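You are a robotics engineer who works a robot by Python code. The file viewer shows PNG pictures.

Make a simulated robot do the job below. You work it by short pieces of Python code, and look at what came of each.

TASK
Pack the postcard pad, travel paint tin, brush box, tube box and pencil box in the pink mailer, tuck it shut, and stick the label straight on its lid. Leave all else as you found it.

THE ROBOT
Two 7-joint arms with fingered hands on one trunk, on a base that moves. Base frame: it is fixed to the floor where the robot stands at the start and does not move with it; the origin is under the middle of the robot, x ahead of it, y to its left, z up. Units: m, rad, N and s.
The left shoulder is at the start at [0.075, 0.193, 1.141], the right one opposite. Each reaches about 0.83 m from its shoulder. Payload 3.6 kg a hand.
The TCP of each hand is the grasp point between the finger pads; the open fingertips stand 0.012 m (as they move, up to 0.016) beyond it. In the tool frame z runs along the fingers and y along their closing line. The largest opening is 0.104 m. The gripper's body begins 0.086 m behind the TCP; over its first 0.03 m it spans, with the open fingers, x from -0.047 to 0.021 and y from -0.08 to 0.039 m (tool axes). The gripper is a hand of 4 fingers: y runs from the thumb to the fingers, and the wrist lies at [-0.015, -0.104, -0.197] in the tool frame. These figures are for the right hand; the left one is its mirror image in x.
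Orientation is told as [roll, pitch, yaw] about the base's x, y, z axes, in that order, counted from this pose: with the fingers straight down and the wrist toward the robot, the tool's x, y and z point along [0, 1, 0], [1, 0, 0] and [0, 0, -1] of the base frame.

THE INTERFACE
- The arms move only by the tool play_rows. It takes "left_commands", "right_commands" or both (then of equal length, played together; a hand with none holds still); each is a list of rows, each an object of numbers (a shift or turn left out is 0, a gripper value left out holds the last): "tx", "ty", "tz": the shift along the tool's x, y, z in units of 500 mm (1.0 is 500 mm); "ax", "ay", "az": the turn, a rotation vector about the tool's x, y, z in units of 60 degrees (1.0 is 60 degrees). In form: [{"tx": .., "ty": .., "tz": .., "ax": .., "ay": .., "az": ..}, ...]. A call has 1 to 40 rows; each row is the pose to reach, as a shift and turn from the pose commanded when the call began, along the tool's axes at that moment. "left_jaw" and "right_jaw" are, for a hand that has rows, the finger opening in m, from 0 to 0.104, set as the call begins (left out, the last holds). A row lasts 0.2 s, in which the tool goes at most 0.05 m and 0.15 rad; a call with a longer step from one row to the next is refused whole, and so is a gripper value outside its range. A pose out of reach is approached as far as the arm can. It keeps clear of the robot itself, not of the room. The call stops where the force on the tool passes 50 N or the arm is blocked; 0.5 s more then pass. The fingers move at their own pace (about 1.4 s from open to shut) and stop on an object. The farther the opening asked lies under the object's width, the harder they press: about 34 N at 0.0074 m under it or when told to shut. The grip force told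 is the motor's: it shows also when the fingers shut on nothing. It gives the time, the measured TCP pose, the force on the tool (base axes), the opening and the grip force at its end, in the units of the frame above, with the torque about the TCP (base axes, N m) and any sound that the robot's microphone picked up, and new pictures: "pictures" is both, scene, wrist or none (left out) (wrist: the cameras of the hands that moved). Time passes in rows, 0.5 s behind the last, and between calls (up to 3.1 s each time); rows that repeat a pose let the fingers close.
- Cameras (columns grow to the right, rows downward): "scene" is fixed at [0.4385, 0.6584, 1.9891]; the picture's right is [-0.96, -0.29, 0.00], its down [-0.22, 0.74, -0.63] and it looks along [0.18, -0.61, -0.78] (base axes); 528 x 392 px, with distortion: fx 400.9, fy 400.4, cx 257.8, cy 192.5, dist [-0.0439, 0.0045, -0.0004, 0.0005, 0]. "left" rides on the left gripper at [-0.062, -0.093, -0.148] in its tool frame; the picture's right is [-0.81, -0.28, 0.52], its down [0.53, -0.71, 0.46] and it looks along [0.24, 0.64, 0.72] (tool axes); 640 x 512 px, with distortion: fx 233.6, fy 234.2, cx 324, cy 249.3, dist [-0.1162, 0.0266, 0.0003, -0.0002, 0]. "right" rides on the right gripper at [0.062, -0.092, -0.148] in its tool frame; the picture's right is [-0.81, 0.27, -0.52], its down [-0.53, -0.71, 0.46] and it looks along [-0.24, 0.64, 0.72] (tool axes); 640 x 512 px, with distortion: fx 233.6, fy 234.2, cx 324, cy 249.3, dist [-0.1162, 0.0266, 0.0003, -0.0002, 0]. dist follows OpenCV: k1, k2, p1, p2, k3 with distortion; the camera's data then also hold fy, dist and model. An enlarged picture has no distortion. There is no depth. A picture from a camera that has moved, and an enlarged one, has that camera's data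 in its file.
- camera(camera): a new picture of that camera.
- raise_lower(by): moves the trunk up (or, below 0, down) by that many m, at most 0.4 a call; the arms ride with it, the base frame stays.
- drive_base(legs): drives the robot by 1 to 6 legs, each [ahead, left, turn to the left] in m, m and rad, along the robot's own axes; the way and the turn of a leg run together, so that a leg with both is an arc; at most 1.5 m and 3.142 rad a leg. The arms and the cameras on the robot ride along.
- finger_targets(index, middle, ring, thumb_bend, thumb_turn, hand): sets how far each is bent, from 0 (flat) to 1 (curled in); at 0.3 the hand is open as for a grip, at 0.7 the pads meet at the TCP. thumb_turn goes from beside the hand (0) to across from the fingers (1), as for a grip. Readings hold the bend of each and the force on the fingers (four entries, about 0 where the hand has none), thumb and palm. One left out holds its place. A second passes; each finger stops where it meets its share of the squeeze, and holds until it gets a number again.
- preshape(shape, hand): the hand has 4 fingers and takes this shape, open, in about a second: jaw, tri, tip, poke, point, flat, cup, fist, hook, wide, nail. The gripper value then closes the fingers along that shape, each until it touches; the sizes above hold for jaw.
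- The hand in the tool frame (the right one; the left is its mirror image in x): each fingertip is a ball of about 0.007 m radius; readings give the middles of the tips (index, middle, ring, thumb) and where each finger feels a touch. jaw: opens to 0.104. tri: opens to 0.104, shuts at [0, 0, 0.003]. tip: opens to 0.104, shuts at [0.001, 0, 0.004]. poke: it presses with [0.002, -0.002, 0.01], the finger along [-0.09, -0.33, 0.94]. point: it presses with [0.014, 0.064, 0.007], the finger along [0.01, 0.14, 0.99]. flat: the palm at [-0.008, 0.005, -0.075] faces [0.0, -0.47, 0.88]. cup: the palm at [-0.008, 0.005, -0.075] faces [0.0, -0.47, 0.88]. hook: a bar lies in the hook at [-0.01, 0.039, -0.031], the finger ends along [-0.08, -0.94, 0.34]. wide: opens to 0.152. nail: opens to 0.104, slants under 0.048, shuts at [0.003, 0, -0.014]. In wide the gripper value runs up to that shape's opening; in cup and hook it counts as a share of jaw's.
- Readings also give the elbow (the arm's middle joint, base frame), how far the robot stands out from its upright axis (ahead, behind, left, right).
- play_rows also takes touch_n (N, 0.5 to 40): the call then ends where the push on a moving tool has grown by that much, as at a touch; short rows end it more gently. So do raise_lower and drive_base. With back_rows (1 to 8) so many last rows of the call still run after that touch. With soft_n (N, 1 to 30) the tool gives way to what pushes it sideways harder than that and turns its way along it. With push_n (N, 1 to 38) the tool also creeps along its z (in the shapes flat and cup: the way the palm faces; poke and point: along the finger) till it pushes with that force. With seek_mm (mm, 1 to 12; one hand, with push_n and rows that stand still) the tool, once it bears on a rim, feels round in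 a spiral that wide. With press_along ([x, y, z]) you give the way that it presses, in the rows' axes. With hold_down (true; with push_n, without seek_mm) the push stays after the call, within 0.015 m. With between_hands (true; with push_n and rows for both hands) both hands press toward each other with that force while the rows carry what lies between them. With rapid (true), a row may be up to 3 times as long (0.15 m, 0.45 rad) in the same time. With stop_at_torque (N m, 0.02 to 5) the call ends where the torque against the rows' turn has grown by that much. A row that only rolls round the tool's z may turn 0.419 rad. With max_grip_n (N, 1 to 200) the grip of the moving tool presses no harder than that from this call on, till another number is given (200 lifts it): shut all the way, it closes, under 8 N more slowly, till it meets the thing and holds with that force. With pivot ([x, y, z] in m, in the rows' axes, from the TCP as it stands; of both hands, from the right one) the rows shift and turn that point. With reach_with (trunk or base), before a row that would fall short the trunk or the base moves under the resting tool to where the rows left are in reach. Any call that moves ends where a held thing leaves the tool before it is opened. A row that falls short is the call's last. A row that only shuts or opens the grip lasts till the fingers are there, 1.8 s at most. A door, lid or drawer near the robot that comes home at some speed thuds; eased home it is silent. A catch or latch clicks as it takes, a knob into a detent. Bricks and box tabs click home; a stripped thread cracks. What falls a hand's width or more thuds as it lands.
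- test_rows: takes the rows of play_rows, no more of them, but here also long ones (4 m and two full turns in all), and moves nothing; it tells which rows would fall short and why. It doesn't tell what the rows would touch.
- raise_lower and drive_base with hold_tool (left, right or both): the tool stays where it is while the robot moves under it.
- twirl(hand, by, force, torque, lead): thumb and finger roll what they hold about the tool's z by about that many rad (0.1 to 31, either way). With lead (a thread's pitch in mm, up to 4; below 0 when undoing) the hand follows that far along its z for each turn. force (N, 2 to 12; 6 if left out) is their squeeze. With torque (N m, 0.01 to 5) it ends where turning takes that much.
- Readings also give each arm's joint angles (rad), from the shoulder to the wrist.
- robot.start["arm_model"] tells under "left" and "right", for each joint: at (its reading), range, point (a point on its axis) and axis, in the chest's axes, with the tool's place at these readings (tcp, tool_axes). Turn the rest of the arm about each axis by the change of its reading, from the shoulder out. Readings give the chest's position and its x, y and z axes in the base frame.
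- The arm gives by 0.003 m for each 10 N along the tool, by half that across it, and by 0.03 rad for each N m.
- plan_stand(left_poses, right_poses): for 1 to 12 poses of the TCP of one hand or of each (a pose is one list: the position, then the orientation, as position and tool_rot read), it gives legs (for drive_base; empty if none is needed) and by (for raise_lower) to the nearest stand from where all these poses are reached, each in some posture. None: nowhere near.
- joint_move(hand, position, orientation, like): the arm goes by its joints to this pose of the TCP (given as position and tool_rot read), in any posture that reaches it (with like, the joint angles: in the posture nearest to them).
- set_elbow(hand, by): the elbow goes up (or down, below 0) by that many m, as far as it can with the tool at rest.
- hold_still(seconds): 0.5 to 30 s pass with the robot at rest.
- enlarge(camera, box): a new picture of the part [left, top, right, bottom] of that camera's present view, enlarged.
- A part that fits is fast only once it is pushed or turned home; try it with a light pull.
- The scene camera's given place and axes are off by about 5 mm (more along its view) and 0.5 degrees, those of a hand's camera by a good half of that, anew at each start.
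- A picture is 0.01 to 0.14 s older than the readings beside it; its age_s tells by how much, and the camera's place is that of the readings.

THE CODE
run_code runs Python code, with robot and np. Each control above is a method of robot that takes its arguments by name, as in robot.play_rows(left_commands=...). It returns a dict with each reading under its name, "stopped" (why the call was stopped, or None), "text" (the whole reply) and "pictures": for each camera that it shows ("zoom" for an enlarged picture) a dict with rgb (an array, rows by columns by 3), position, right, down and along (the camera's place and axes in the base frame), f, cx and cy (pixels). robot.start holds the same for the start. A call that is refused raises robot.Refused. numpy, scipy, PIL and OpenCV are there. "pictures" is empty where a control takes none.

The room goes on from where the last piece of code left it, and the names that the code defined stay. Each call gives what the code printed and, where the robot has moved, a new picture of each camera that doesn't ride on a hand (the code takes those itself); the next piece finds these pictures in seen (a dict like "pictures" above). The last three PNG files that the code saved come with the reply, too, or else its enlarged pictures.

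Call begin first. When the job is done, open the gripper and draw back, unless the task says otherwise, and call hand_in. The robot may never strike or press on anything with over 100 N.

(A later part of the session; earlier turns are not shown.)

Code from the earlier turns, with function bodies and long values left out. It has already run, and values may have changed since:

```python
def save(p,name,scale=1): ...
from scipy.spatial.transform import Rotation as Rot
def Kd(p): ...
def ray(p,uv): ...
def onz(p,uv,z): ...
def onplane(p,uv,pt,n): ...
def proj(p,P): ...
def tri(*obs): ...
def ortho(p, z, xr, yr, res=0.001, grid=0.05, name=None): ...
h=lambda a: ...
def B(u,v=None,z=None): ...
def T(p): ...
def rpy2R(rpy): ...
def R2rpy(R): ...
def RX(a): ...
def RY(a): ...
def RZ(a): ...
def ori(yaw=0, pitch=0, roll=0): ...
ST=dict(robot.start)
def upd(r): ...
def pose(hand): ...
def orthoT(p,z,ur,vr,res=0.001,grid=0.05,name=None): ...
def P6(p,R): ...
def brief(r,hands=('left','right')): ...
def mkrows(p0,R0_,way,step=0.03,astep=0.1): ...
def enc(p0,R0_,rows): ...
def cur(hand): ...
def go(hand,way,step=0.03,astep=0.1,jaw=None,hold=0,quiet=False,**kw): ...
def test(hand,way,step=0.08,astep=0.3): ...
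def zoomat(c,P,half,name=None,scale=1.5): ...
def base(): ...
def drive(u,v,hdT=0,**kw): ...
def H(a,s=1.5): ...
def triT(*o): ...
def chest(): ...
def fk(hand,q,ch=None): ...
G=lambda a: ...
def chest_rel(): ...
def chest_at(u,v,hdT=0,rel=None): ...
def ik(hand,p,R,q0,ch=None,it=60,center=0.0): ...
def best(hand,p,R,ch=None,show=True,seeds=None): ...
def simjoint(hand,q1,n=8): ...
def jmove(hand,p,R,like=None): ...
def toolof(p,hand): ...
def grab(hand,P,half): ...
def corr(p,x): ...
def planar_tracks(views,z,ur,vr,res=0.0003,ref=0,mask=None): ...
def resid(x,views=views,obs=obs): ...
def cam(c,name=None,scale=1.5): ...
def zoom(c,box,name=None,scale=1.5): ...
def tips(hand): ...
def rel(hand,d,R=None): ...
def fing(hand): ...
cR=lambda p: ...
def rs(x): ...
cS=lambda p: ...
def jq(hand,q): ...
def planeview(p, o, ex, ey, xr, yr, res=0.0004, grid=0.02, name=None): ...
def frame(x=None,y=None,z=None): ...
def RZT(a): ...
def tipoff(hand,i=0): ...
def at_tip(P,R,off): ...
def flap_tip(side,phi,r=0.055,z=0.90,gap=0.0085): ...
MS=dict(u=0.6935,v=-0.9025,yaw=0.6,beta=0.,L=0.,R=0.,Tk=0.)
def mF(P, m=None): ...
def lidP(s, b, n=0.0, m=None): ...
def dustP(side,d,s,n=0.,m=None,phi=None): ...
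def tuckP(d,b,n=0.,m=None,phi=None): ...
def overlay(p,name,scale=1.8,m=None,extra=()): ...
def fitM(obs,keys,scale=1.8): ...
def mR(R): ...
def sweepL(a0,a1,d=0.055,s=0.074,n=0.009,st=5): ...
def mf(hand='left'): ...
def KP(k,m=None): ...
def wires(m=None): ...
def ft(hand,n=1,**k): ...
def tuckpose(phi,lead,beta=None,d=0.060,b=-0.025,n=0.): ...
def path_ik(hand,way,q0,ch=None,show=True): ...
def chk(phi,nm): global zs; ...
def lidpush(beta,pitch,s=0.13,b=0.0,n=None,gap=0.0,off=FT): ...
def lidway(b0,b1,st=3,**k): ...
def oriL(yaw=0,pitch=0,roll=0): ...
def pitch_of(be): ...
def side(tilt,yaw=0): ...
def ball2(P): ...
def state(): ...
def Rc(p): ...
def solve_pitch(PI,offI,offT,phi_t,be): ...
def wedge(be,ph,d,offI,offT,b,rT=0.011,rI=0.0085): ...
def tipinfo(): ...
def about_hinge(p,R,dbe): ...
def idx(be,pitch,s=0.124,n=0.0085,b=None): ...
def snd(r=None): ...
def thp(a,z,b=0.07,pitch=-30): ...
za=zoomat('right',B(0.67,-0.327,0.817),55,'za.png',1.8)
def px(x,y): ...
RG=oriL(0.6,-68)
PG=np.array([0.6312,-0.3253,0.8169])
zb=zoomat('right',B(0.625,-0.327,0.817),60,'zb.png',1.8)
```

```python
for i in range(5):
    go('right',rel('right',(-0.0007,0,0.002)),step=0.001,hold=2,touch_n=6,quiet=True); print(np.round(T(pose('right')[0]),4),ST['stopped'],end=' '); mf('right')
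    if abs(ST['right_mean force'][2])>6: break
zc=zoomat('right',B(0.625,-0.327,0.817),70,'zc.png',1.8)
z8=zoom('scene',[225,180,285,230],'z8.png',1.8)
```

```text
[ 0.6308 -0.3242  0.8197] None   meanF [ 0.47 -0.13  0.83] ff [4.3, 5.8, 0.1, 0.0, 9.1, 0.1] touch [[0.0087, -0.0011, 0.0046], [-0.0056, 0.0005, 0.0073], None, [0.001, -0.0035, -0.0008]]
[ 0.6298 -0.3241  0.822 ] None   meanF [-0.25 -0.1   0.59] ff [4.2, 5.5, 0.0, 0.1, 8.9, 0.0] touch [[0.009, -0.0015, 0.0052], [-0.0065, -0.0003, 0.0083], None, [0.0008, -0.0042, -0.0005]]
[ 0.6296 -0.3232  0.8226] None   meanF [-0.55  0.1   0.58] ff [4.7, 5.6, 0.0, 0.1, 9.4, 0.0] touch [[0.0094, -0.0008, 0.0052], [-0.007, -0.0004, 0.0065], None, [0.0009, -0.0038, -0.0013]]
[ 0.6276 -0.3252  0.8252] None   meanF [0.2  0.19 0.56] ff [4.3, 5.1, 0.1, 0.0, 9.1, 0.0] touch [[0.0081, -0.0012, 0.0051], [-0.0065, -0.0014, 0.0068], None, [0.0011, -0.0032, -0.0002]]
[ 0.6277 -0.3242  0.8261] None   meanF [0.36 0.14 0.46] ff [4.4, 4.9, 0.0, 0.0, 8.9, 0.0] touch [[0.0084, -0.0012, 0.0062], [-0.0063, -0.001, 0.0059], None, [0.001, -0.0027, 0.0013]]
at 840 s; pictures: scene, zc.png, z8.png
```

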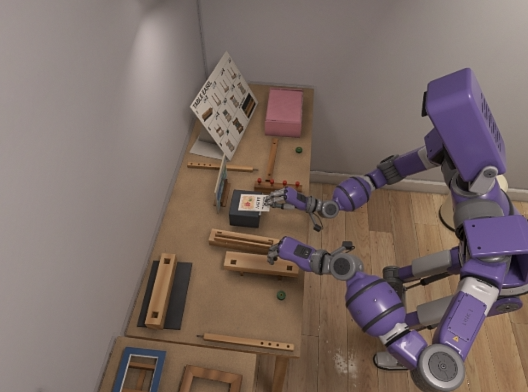

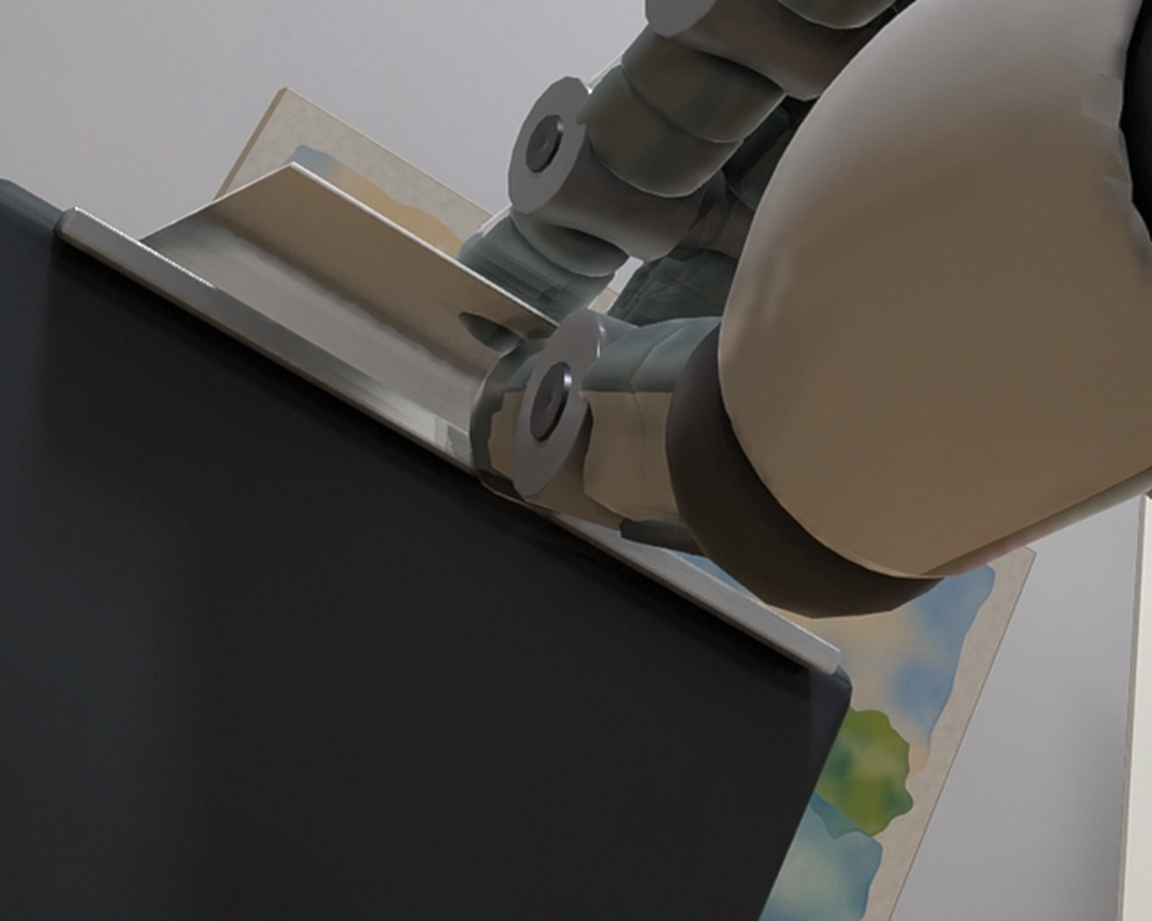

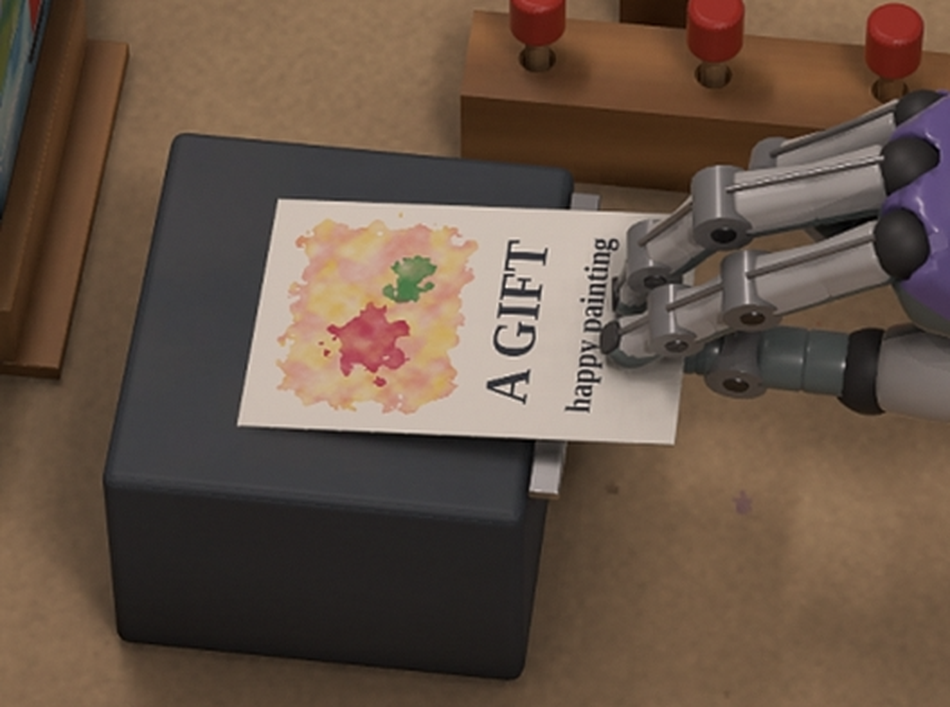

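```python
go('right',rel('right',(-0.002,0,0.03)),step=0.004,touch_n=4,quiet=True); mf('right')
go('right',rel('right',(-0.005,0,0.05)),step=0.008,touch_n=4,hold=2); mf('right')
zc=zoomat('right',B(0.665,-0.327,0.89),75,'zc.png',1.8)
z8=zoom('scene',[225,172,285,222],'z8.png',1.8)
```

```text
meanF [0.36 0.14 0.46] ff [4.0, 4.2, 0.0, 0.0, 8.2, 0.0] touch [[0.0088, -0.001, 0.0046], [-0.0083, -0.0008, 0.0037], None, [0.0006, -0.0015, 0.0026]]
t=844.7 stopped=None
 right T=[ 0.6215 -0.3241  0.9073] rpyT=[ -0.5 -68.1   0.8] F_T=[0.8 0.5 0. ] M=[-0.    0.03 -0.02] open=0.0000 grip=10.2 elbowT=[ 0.173 -0.521  0.896] q=[ 0.89  0.57 -0.77  1.73 -1.27 -0.75  1.82]
 extra: {'left_mean force': [0.02, 0.28, 0.07], 'right_mean force': [-0.2, 0.29, -0.21], 'right_touch': [[0.009, 0.0, 0.003], [-0.0083, -0.0014, 0.0035], None, [-0.0004, -0.0014, 0.0035]], "right joints allow a turn about the tool's z of": [2.618, -2.094]}
  meanF [-0.15  0.32 -0.21] ff [4.1, 4.6, 0.0, 0.1, 8.6, 0.0] touch [[0.009, 0.0, 0.003], [-0.0083, -0.0014, 0.0035], None, [-0.0004, -0.0014, 0.0035]]
at 845 s; pictures: scene, zc.png, z8.png
```

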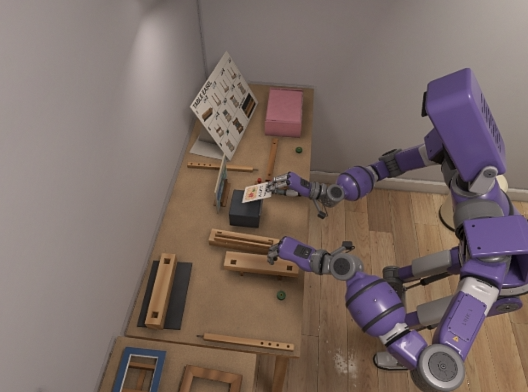

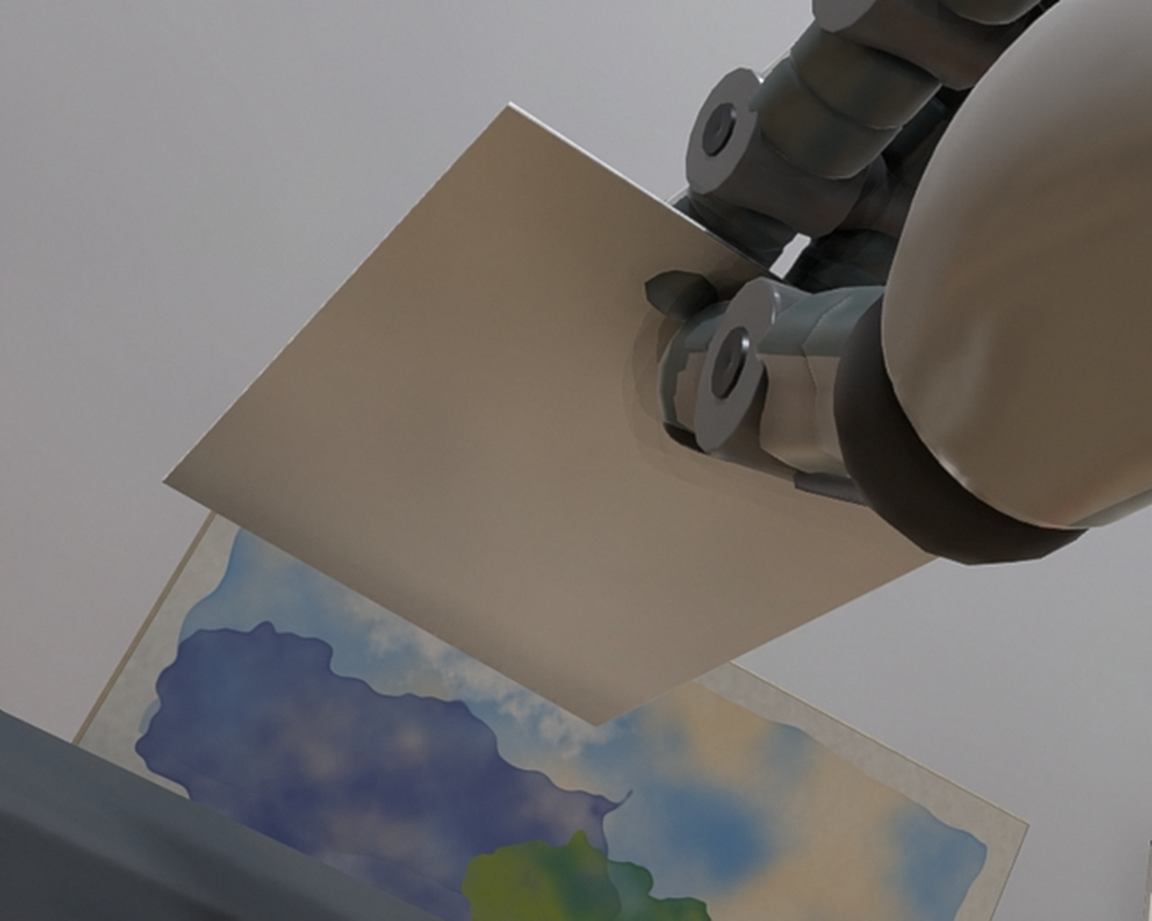

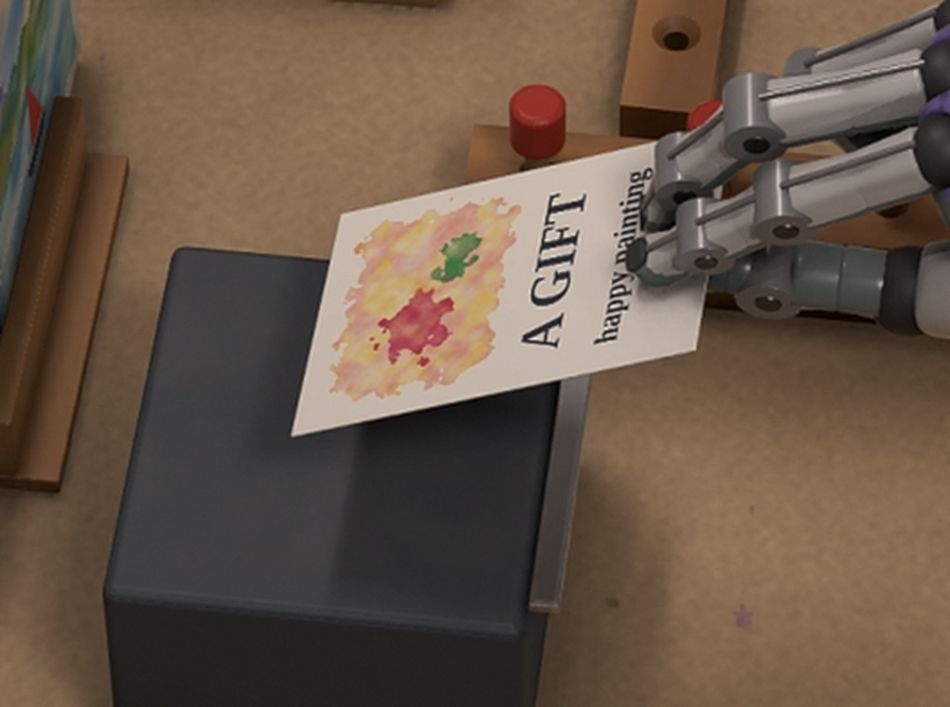

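```python
p_,R_=pose('right')
LC={}
for k,(a,b) in dict(NL=((510,103),(695,350)),FL=((164,482),(292,436)),FR=((596,726),(341,213))).items():
    P,e=triT((zc,px(*a)),(z8,px(*b))); LC[k]=R_.T@(B(*P)-p_); print(k,P,e,np.round(LC[k],4))
print(np.linalg.norm(LC['FL']-LC['NL']),np.linalg.norm(LC['FL']-LC['FR']))
# PnP from the hand camera alone, with known size
from scipy.optimize import least_squares
LW,LL=0.0763,0.1148
def labpts(x):
    Q=Rot.from_rotvec(x[3:6]).as_matrix()
    return {k:x[:3]+Q@np.array(v) for k,v in dict(NL=(LW/2,0,0),NR=(-LW/2,0,0),FL=(LW/2,0,LL),FR=(-LW/2,0,LL)).items()}
def fitlab(obs,x0,p_,R_):
    def res(x):
        L=labpts(x); out=[]
        for pic,k,q,w in obs: out+=list(w*(np.array(proj(pic,p_+R_@L[k])).ravel()*1.8-np.array(q)))
        return out
    s=least_squares(res,x0); print('lab',np.round(s.x[:3],4),np.round(np.degrees(s.x[3:]),2),'res',np.round(s.fun,1)); return s.x
XL=fitlab([(zc,'NL',(510,103),1),(zc,'FL',(164,482),1),(zc,'FR',(596,726),1),(z8,'NL',(695,350),.3),(z8,'FL',(292,436),.3),(z8,'FR',(341,213),.3)],np.array([0,0,-0.01,0,0,0]),p_,R_)
print({k:np.round(v,4) for k,v in labpts(XL).items()})
```

```text
NL [ 0.6146 -0.2875  0.9114] [0.0004, 0.0004] [ 0.0367  0.0015 -0.0078]
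FL [ 0.7164 -0.2883  0.859 ] [0.0002, 0.0002] [ 0.0355 -0.0092  0.1062]
FR [ 0.7153 -0.3651  0.8568] [0.0002, 0.0002] [-0.0412 -0.012   0.1058]
0.11450637965290957 0.07678275905876006
lab [-0.0017 -0.     -0.0088] [ 5.31 -0.71  2.29] res [-0.2 -0.   0.7  0.4 -0.8 -0.4  0.7 -0.9  0.2 -0.5  0.9 -0.1]
{'NL': array([ 0.0364,  0.0015, -0.0082]), 'NR': array([-0.0398, -0.0015, -0.0093]), 'FL': array([ 0.0352, -0.0091,  0.1061]), 'FR': array([-0.041 , -0.0122,  0.105 ])}
at 845 s; pictures: none, as the robot has not moved
```

```python
go('right',[(B(0.57,-0.325,0.945),oriL(12,-68))],step=0.012,astep=0.04,hold=1)
drive(0.03,-0.615,-14)
base(); mf('right')
zc=zoomat('right',cur('right')[0]+cur('right')[1]@np.array([0,0,0.05]),75,'zc.png',1.8)
z8=zoom('scene',[255,50,335,140],'z8.png',1.8)
```

```text
t=846.3 stopped=None
 right T=[ 0.5699 -0.3262  0.9457] rpyT=[  0.  -67.8  12.1] F_T=[0.2 0.3 0.3] M=[ 0.01 -0.    0.02] open=0.0000 grip=9.6 elbowT=[ 0.137 -0.575  0.928] q=[ 0.8   0.8  -0.72  2.   -1.18 -0.62  1.86]
 extra: {'right_touch': [[0.0088, -0.0006, 0.0038], [-0.0078, -0.0013, 0.0027], None, [0.0005, -0.0008, 0.0037]], "right joints allow a turn about the tool's z of": [2.793, -1.92]}
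t=851.7 stopped=None
 left T=[ 0.645  -0.586   1.0008] rpyT=[  0.1 -30.6 -33.6] F_T=[ 1.  -0.1 -0.2] M=[-0.    0.03 -0.02] open=0.0000 grip=23.6 elbowT=[ 0.358 -0.217  1.102] q=[ 1.74  1.14 -1.25  2.12  0.57 -0.75  0.97]
 right T=[ 0.5708 -0.8989  0.947 ] rpyT=[ -0.2 -67.8  -1.4] F_T=[-0.4  0.9  0.1] M=[ 0.01 -0.   -0.04] open=0.0000 grip=10.1 elbowT=[ 0.095 -1.044  0.932] q=[ 0.8   0.8  -0.72  2.   -1.18 -0.62  1.86]
 extra: {'right_touch': [[0.009, -0.0013, 0.0032], [-0.0072, -0.0005, 0.0033], None, [0.0012, -0.0007, 0.003]]}
base T [ 0.0299 -0.6141] headingT -13.5 stands out [0.619, 0.265, 0.535, 0.482] chestT [ 0.0891 -0.6285  1.1547] tilt 29.7 travel [-0.379, 0.157]
base T [ 0.0299 -0.6141] headingT -13.5 stands out [0.619, 0.265, 0.535, 0.482] chestT [ 0.0891 -0.6285  1.1547] tilt 29.7 travel [-0.379, 0.157]
  meanF [-0.15  0.32 -0.21] ff [4.2, 4.4, 0.1, 0.0, 8.7, 0.1] touch [[0.009, -0.0013, 0.0032], [-0.0072, -0.0005, 0.0033], None, [0.0012, -0.0007, 0.003]]
at 852 s; pictures: scene, zc.png, z8.png
```

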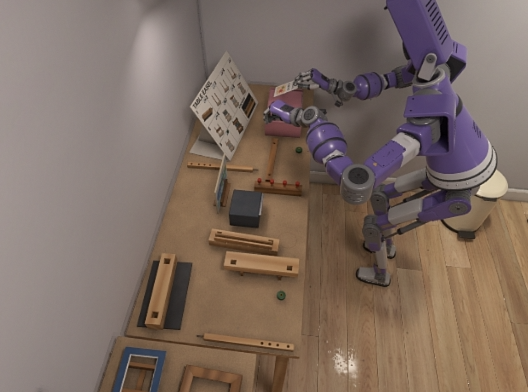

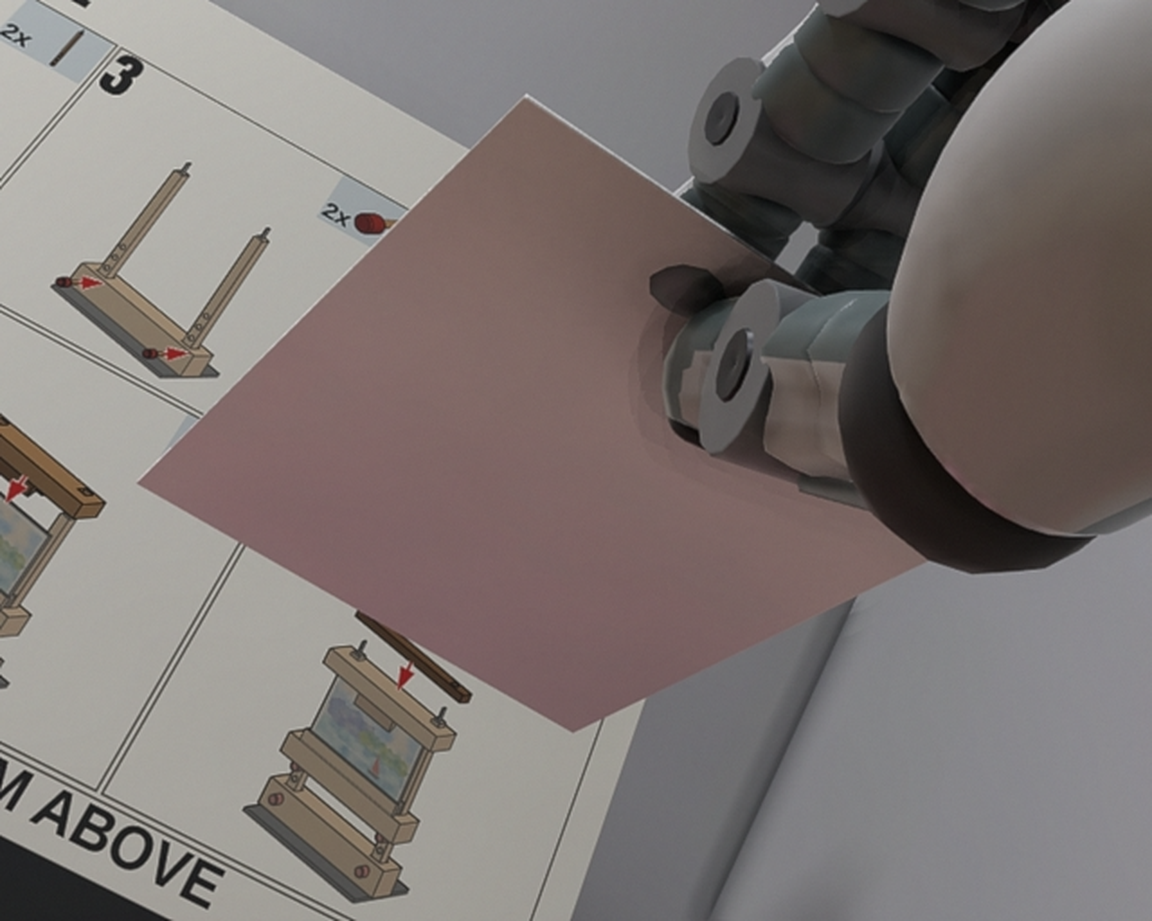

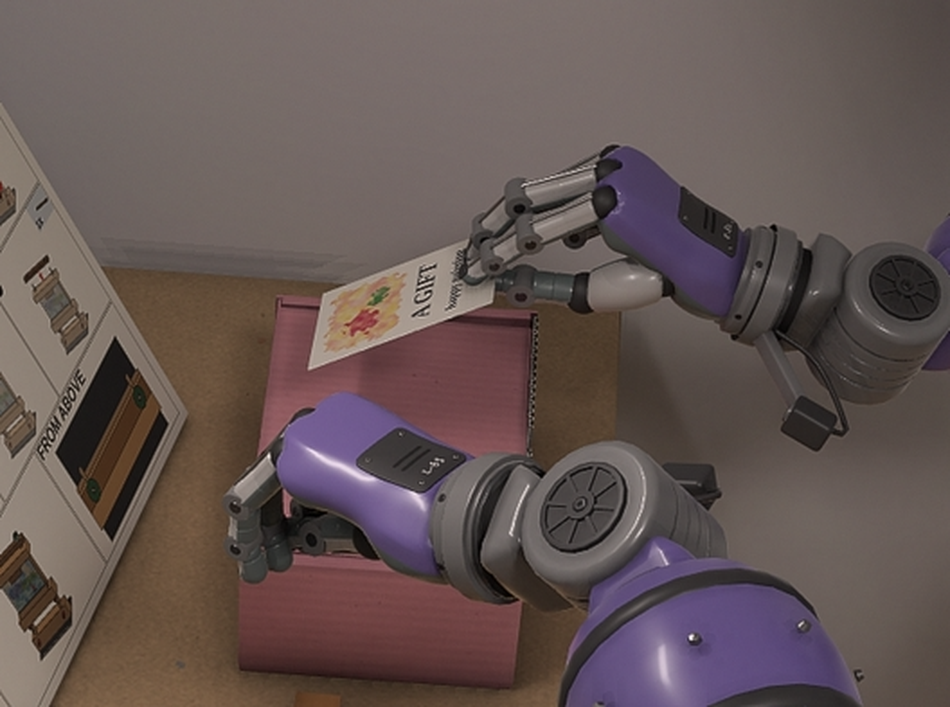

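```python
r=robot.preshape(shape='poke',hand='left'); upd(r); print(ST['left_fingertips'],ST['left_bend'])
RP=oriL(-60,-28)
wl=[(B(0.67,-0.66,0.95),oriL(-50,-30)),(B(0.685,-0.75,0.875),RP)]
path_ik('left',wl+[(B(0.665,-0.90,0.86),RP),(B(0.665,-0.90,0.835),RP)],np.array(ST['left_joint angles']))
go('left',wl,step=0.03,astep=0.1)
p_,R_=pose('right')
zc=zoomat('right',p_+R_@np.array([0,0,0.05]),75,'zc.png',1.8)
z8=zoom('scene',[260,70,320,130],'z8.png',1.8)
pl=cam('left','l.png',1.8); overlay(pl,'l.png',m=MS)
```

```text
[[-0.0018, 0.0035, 0.0038], [0.0095, -0.0029, -0.0448], [0.0252, -0.0079, -0.05], [-0.0098, -0.0007, -0.0382]] [0.7, 0.92, 0.92, 1.0, 0.95]
  T [ 0.67 -0.66  0.95] e 0.000 m 0.72 [ 1.83  0.94 -1.46  1.79  0.85 -0.39  0.59] elbow [ 0.402 -0.265  1.093] wrist [ 0.56  -0.506  1.069]
  T [ 0.685 -0.75   0.875] e 0.000 m 0.68 [ 1.99  0.59 -1.89  1.4   1.24 -0.06  0.31] elbow [ 0.451 -0.363  1.108] wrist [ 0.606 -0.582  1.   ]
  T [ 0.665 -0.9    0.86 ] e 0.000 m 0.59 [ 1.74  0.18 -1.49  1.08  0.95 -0.3   0.33] elbow [ 0.443 -0.486  1.038] wrist [ 0.586 -0.732  0.985]
  T [ 0.665 -0.9    0.835] e 0.000 m 0.56 [ 1.71  0.16 -1.52  1.02  0.98 -0.24  0.3 ] elbow [ 0.438 -0.493  1.029] wrist [ 0.586 -0.732  0.96 ]
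t=855.4 stopped=None
 left T=[ 0.6824 -0.7502  0.8739] rpyT=[ -0.1 -28.1 -60.2] F_T=[ 0.1 -1.3  0.1] M=[-0.03 -0.02  0.01] open=0.0000 grip=0.1 elbowT=[ 0.448 -0.361  1.106] q=[ 1.98  0.59 -1.86  1.41  1.29 -0.07  0.25]
 extra: {'right_touch': [[0.0093, -0.0009, 0.0029], [-0.008, -0.0001, 0.004], None, [0.0007, -0.0014, 0.0026]], "left joints allow a turn about the tool's z of": [0.0, 0.0]}
at 855 s; pictures: scene, zc.png, z8.png, l.png
```

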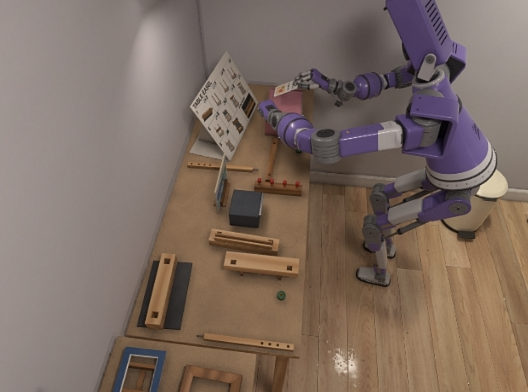

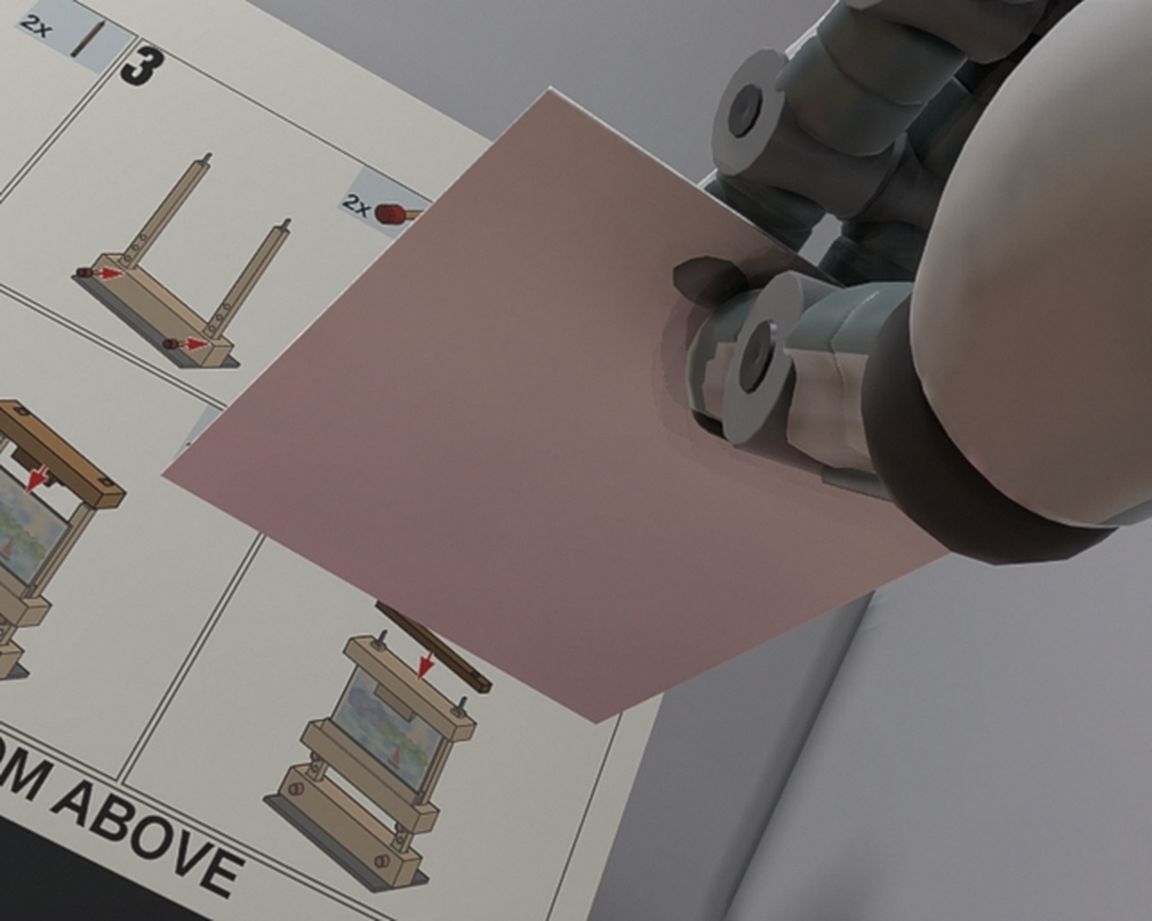

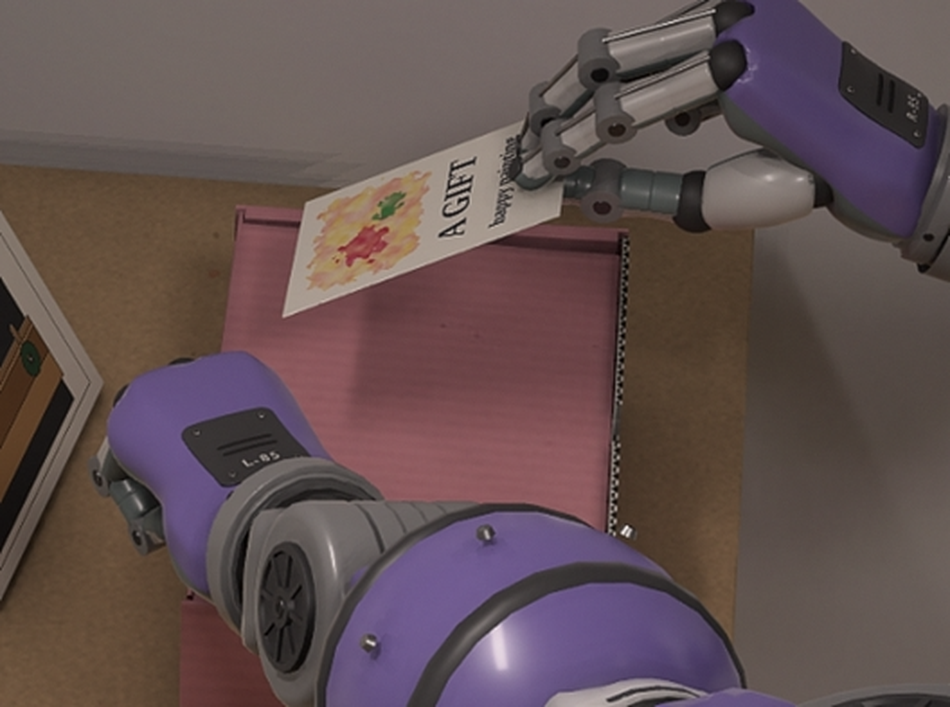

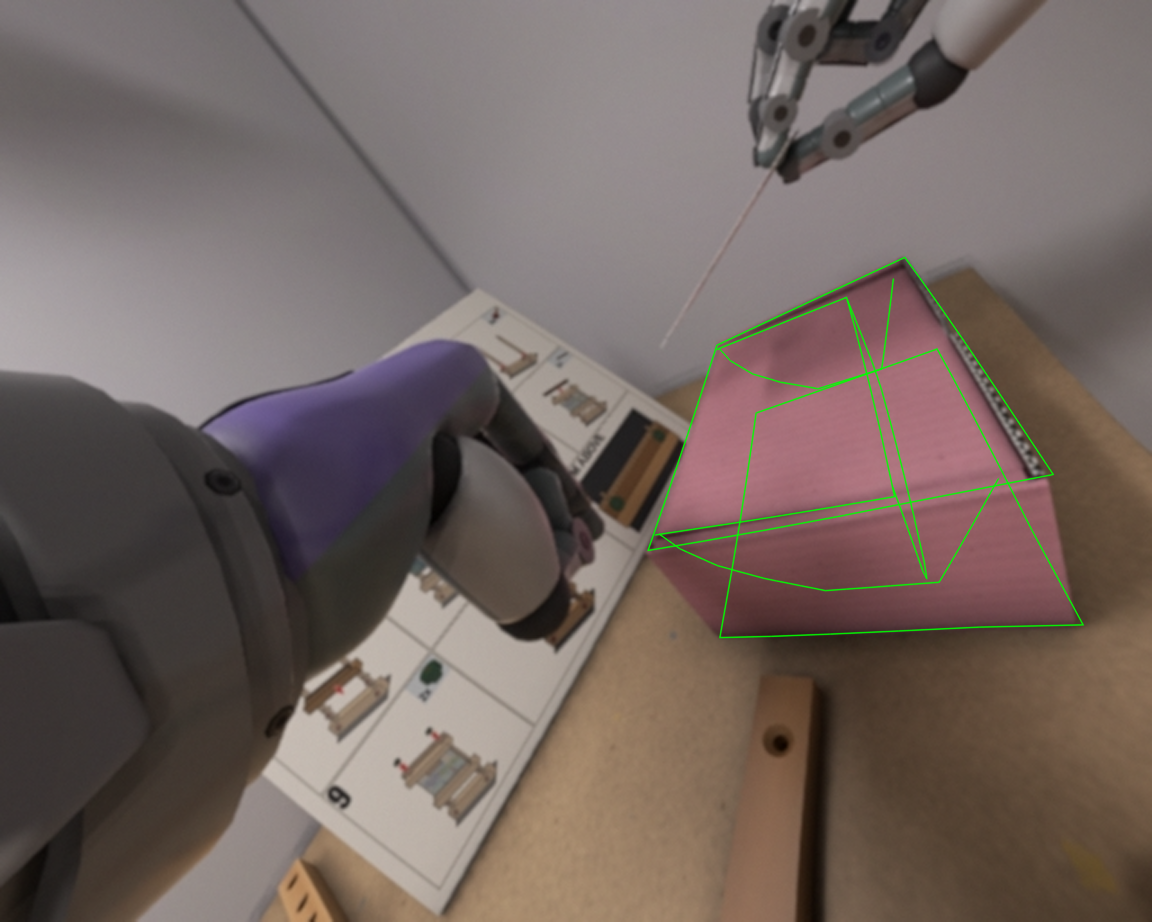

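```python
LL=0.155; print(lidP(0.155,0),KP('lidL',MS))
LABW,LABL=0.0763,0.1148
def labpts(x):
    Q=Rot.from_rotvec(x[3:6]).as_matrix()
    return {k:x[:3]+Q@np.array(v) for k,v in dict(NL=(LABW/2,0,0),NR=(-LABW/2,0,0),FL=(LABW/2,0,LABL),FR=(-LABW/2,0,LABL)).items()}
XL=fitlab([(zc,'NL',(550,88),1),(zc,'FL',(162,474),1),(zc,'FR',(596,724),1),(z8,'NL',(560,216),.3),(z8,'FL',(283,317),.3),(z8,'FR',(305,202),.3)],XL,p_,R_)
def labpose(tilt,dz,a=-0.021,b=0.0,X=None,dyaw=0.0):
    X=XL if X is None else X
    Rl=oriL(MS['yaw']+dyaw,-(90-tilt))        # label frame: z toward far edge, y up
    far=B(*mF([a,b,0.8269+dz]))
    Q=Rot.from_rotvec(X[3:6]).as_matrix()
    R=Rl@Q.T
    return (far-R@(X[:3]+Q@np.array([0,0,LABL])),R)
for t in (27,22,18):
    p,R=labpose(t,0.0); print(t,T(p),np.round(np.degrees(np.arcsin(-R[2,2])),1),end=' '); path_ik('right',[(p,R)],np.array(ST['right_joint angles']))
orthoT(z8,0.8245,(0.50,0.73),(-1.05,-0.80),res=0.0003,grid=0.02,name='o.png')
```

```text
[ 0.5383 -0.9058  0.8184] [ 0.5351 -0.7924  0.8184]
lab [-0.0006  0.0003 -0.01  ] [6.56 1.41 2.02] res [ 0.1 -0.1  0.3  0.   0.  -0.2 -0.3  1.7 -0.7  1.9  0.   2.1]
27 [ 0.5791 -0.9043  0.8752] 20.4   T [ 0.579 -0.904  0.875] e 0.000 m 0.67 [ 0.75  0.72 -0.73  1.74 -1.72 -0.57  2.34] elbow [ 0.093 -1.023  0.908] wrist [ 0.358 -0.925  0.847]
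22 [ 0.5752 -0.9044  0.8669] 15.4   T [ 0.575 -0.904  0.867] e 0.000 m 0.48 [ 0.75  0.69 -0.75  1.64 -1.93 -0.68  2.52] elbow [ 0.095 -1.014  0.901] wrist [ 0.358 -0.925  0.819]
18 [ 0.5726 -0.9045  0.8601] 11.4   T [ 0.573 -0.904  0.86 ] e 0.000 m 0.38 [ 0.77  0.67 -0.81  1.56 -2.03 -0.8   2.62] elbow [ 0.101 -1.01   0.898] wrist [ 0.359 -0.925  0.797]
at 855 s; pictures: o.png
```

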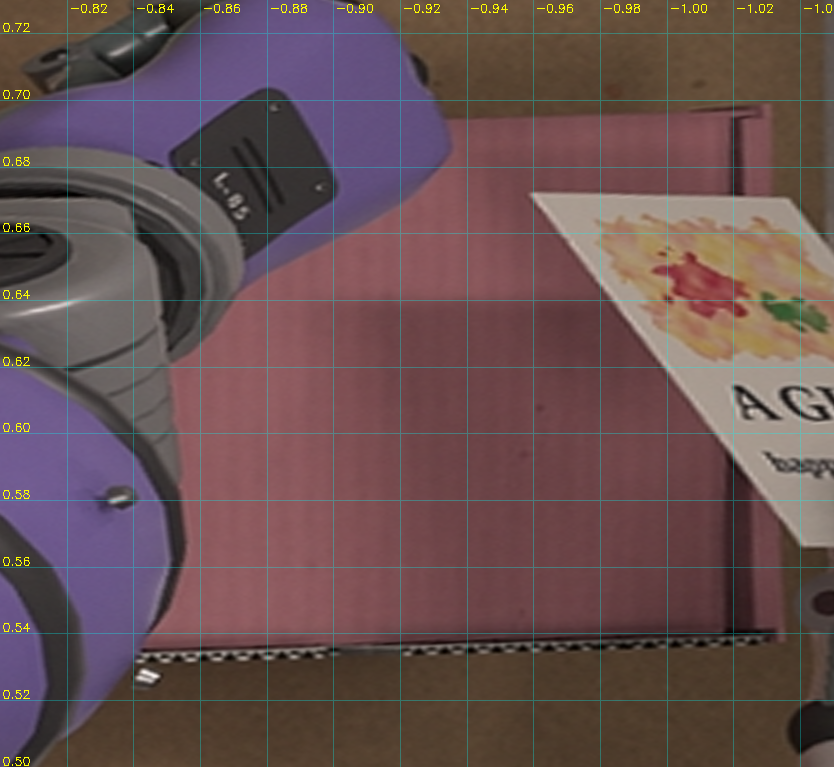

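```python
go('right',[labpose(27,0.03),labpose(27,0.007)],step=0.008,astep=0.03,hold=2,touch_n=3)
p_,R_=pose('right')
zc=zoomat('right',p_+R_@np.array([0,0,0.05]),85,'zc.png',1.8)
z8=zoom('scene',[260,75,320,125],'z8.png',1.8)
zl=zoomat('left',B(0.60,-0.89,0.845),95,'zl.png',1.8)
L=labpts(XL)
for k in L: print(k,np.round(T(p_+R_@L[k]),4),[np.round(np.array(proj(z,p_+R_@L[k])).ravel()*1.8) for z in (zc,z8,zl)])
```

```text
t=858.5 stopped=None
 right T=[ 0.5787 -0.9045  0.8837] rpyT=[ -7.4 -69.8   8.1] F_T=[-0.4  1.4  0.3] M=[0.   0.   0.02] open=0.0000 grip=10.0 elbowT=[ 0.093 -1.033  0.915] q=[ 0.79  0.75 -0.78  1.76 -1.66 -0.6   2.3 ]
 extra: {'left_mean force': [-0.16, 0.49, -0.12], 'right_mean force': [-0.03, 0.33, -0.48], 'right_touch': [[0.0088, -0.0007, 0.0033], [-0.0077, -0.0006, 0.003], None, [0.0014, -0.0008, 0.0031]], "right joints allow a turn about the tool's z of": [3.316, -2.269]}
NL [ 0.5683 -0.867   0.8873] [array([553., 127.]), array([547., 352.]), array([639., 237.])]
NR [ 0.5704 -0.9433  0.8875] [array([1046.,  464.]), array([557., 205.]), array([606., 111.])]
FL [ 0.6709 -0.8643  0.8359] [array([213., 468.]), array([218., 462.]), array([186., 713.])]
FR [ 0.673  -0.9406  0.8361] [array([592., 687.]), array([236., 315.]), array([237., 540.])]
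at 859 s; pictures: scene, zc.png, z8.png, zl.png
```

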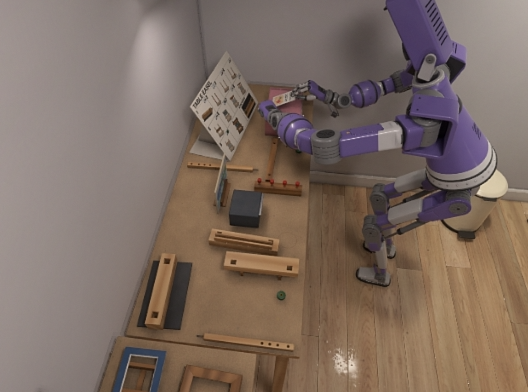

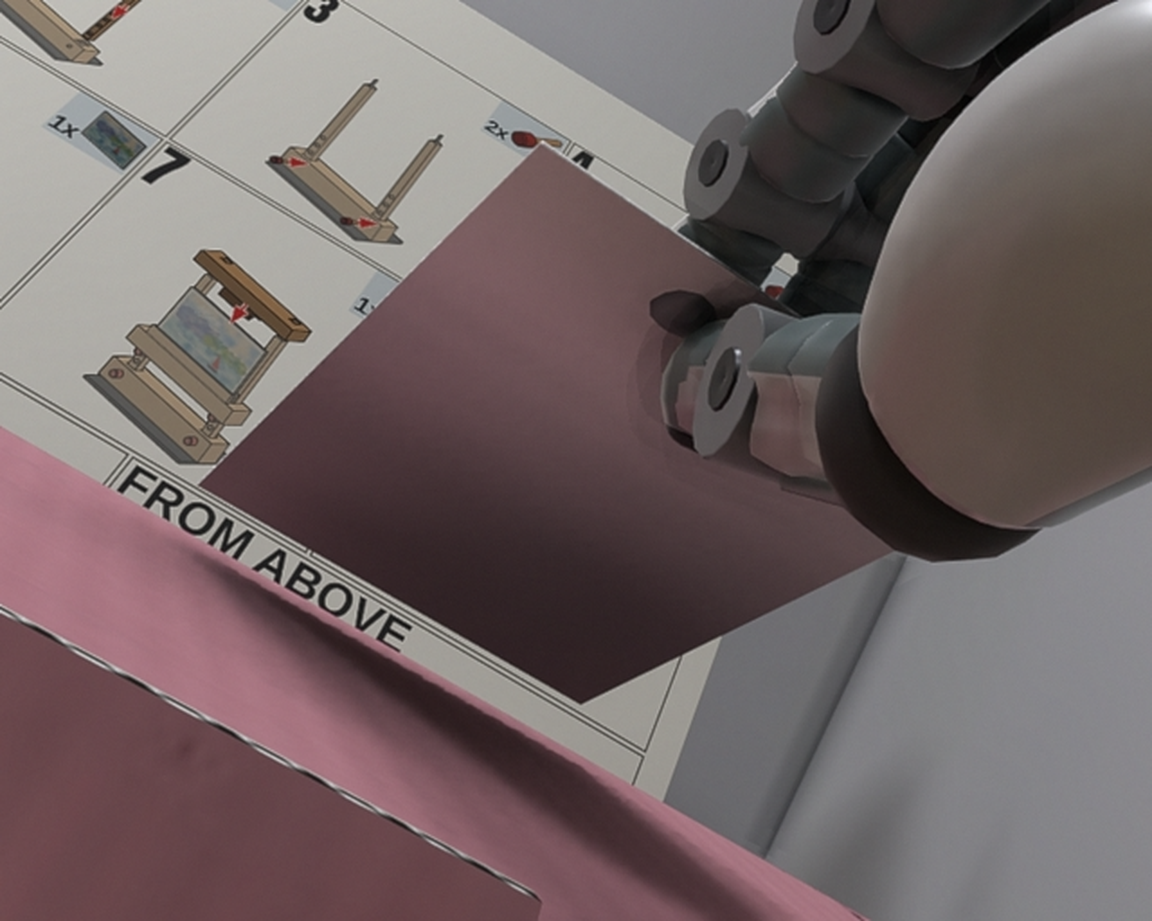

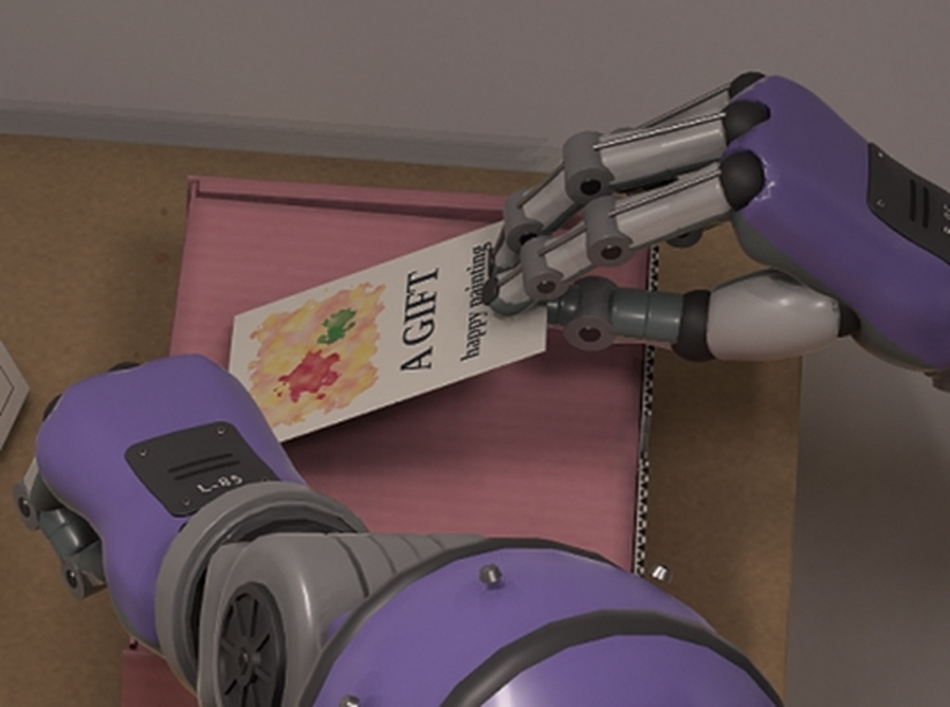

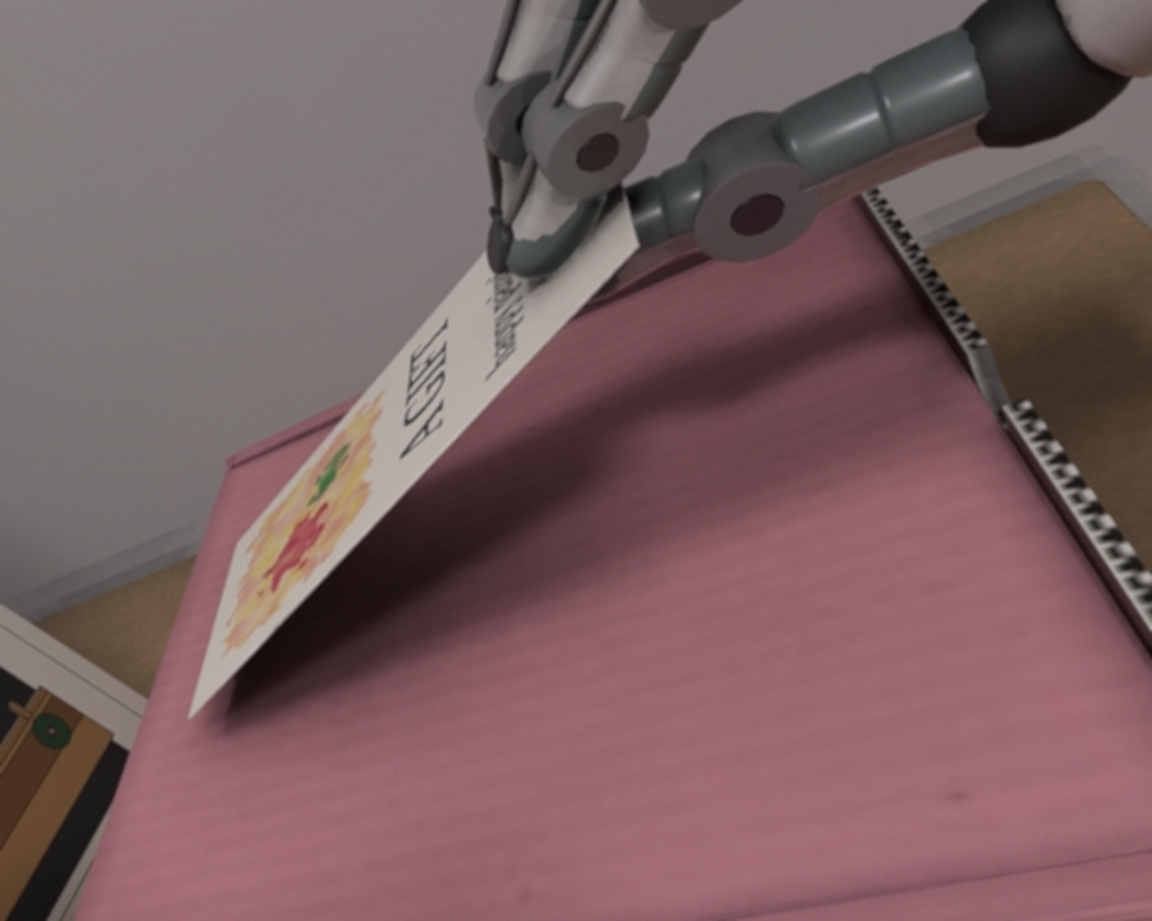

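```python
go('right',[labpose(27,-0.0015)],step=0.002,astep=0.03,hold=2,touch_n=3,quiet=True); mf('right')
pA,RA=cur('right'); PIN=np.array([0,-0.0008,0.003])
pinA=T(pA+RA@PIN); farA=mF([-0.021,0,0.8269]); print(pinA,farA)
dA=pinA-farA; rad=np.linalg.norm(dA); t0=np.degrees(np.arcsin(dA[2]/rad)); print(rad,t0)
hdir=np.array([dA[0],dA[1],0]); hdir/=np.linalg.norm(hdir)
yw=np.radians(MS['yaw']); axl=B(-np.sin(yw),np.cos(yw),0)
def laypose(tilt,dp):   # dp>0: fingers point more downward
    t=np.radians(tilt); P=farA+rad*(np.cos(t)*hdir+np.sin(t)*np.array([0,0,1.]))
    R=Rot.from_rotvec(axl*np.radians(dp)).as_matrix()@RA
    return (B(*P)-R@PIN,R)
p,R=laypose(20,4); print(np.degrees(np.arcsin(-R[2,2])),T(p))
zl=zoomat('left',B(0.60,-0.89,0.845),95,'zl0.png',1.8)
go('right',[laypose(t0-2,1),laypose(t0-4,2),laypose(20,4)],step=0.002,astep=0.03,hold=2,touch_n=3); mf('right')
zl=zoomat('left',B(0.60,-0.89,0.845),95,'zl.png',1.8)
zc=zoomat('right',B(0.60,-0.90,0.845),100,'zc.png',1.8)
```

```text
meanF [-0.1   0.38  0.25] ff [4.2, 4.2, 0.1, 0.1, 8.4, 0.0] touch [[0.0091, 0.0003, 0.0032], [-0.0077, -0.0013, 0.0034], None, [0.0015, -0.0011, 0.0028]]
[ 0.5816 -0.9043  0.8719] [ 0.672  -0.9021  0.8269]
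0.1010381342172846 26.46917585198615
24.40802239781313 [ 0.5747 -0.9044  0.8634]
t=862.1 stopped=None
 right T=[ 0.5745 -0.9048  0.8653] rpyT=[ -6.2 -65.8   7. ] F_T=[-0.1 -0.2  0.2] M=[ 0.03 -0.01 -0.04] open=0.0000 grip=9.8 elbowT=[ 0.088 -1.031  0.913] q=[ 0.77  0.76 -0.76  1.77 -1.58 -0.55  2.23]
 extra: {'left_mean force': [-0.04, 0.09, -0.1], 'right_mean force': [0.38, -0.15, 0.26], 'right_touch': [[0.0103, -0.0001, 0.0039], [-0.0087, -0.0009, 0.0044], None, [0.0, -0.0023, 0.0024]], "right joints allow a turn about the tool's z of": [3.142, -2.094]}
  meanF [ 0.35 -0.21  0.26] ff [4.3, 4.2, 0.0, 0.0, 8.4, 0.1] touch [[0.0103, -0.0001, 0.0039], [-0.0087, -0.0009, 0.0044], None, [0.0, -0.0023, 0.0024]]
at 862 s; pictures: scene, zl0.png, zl.png, zc.png
```

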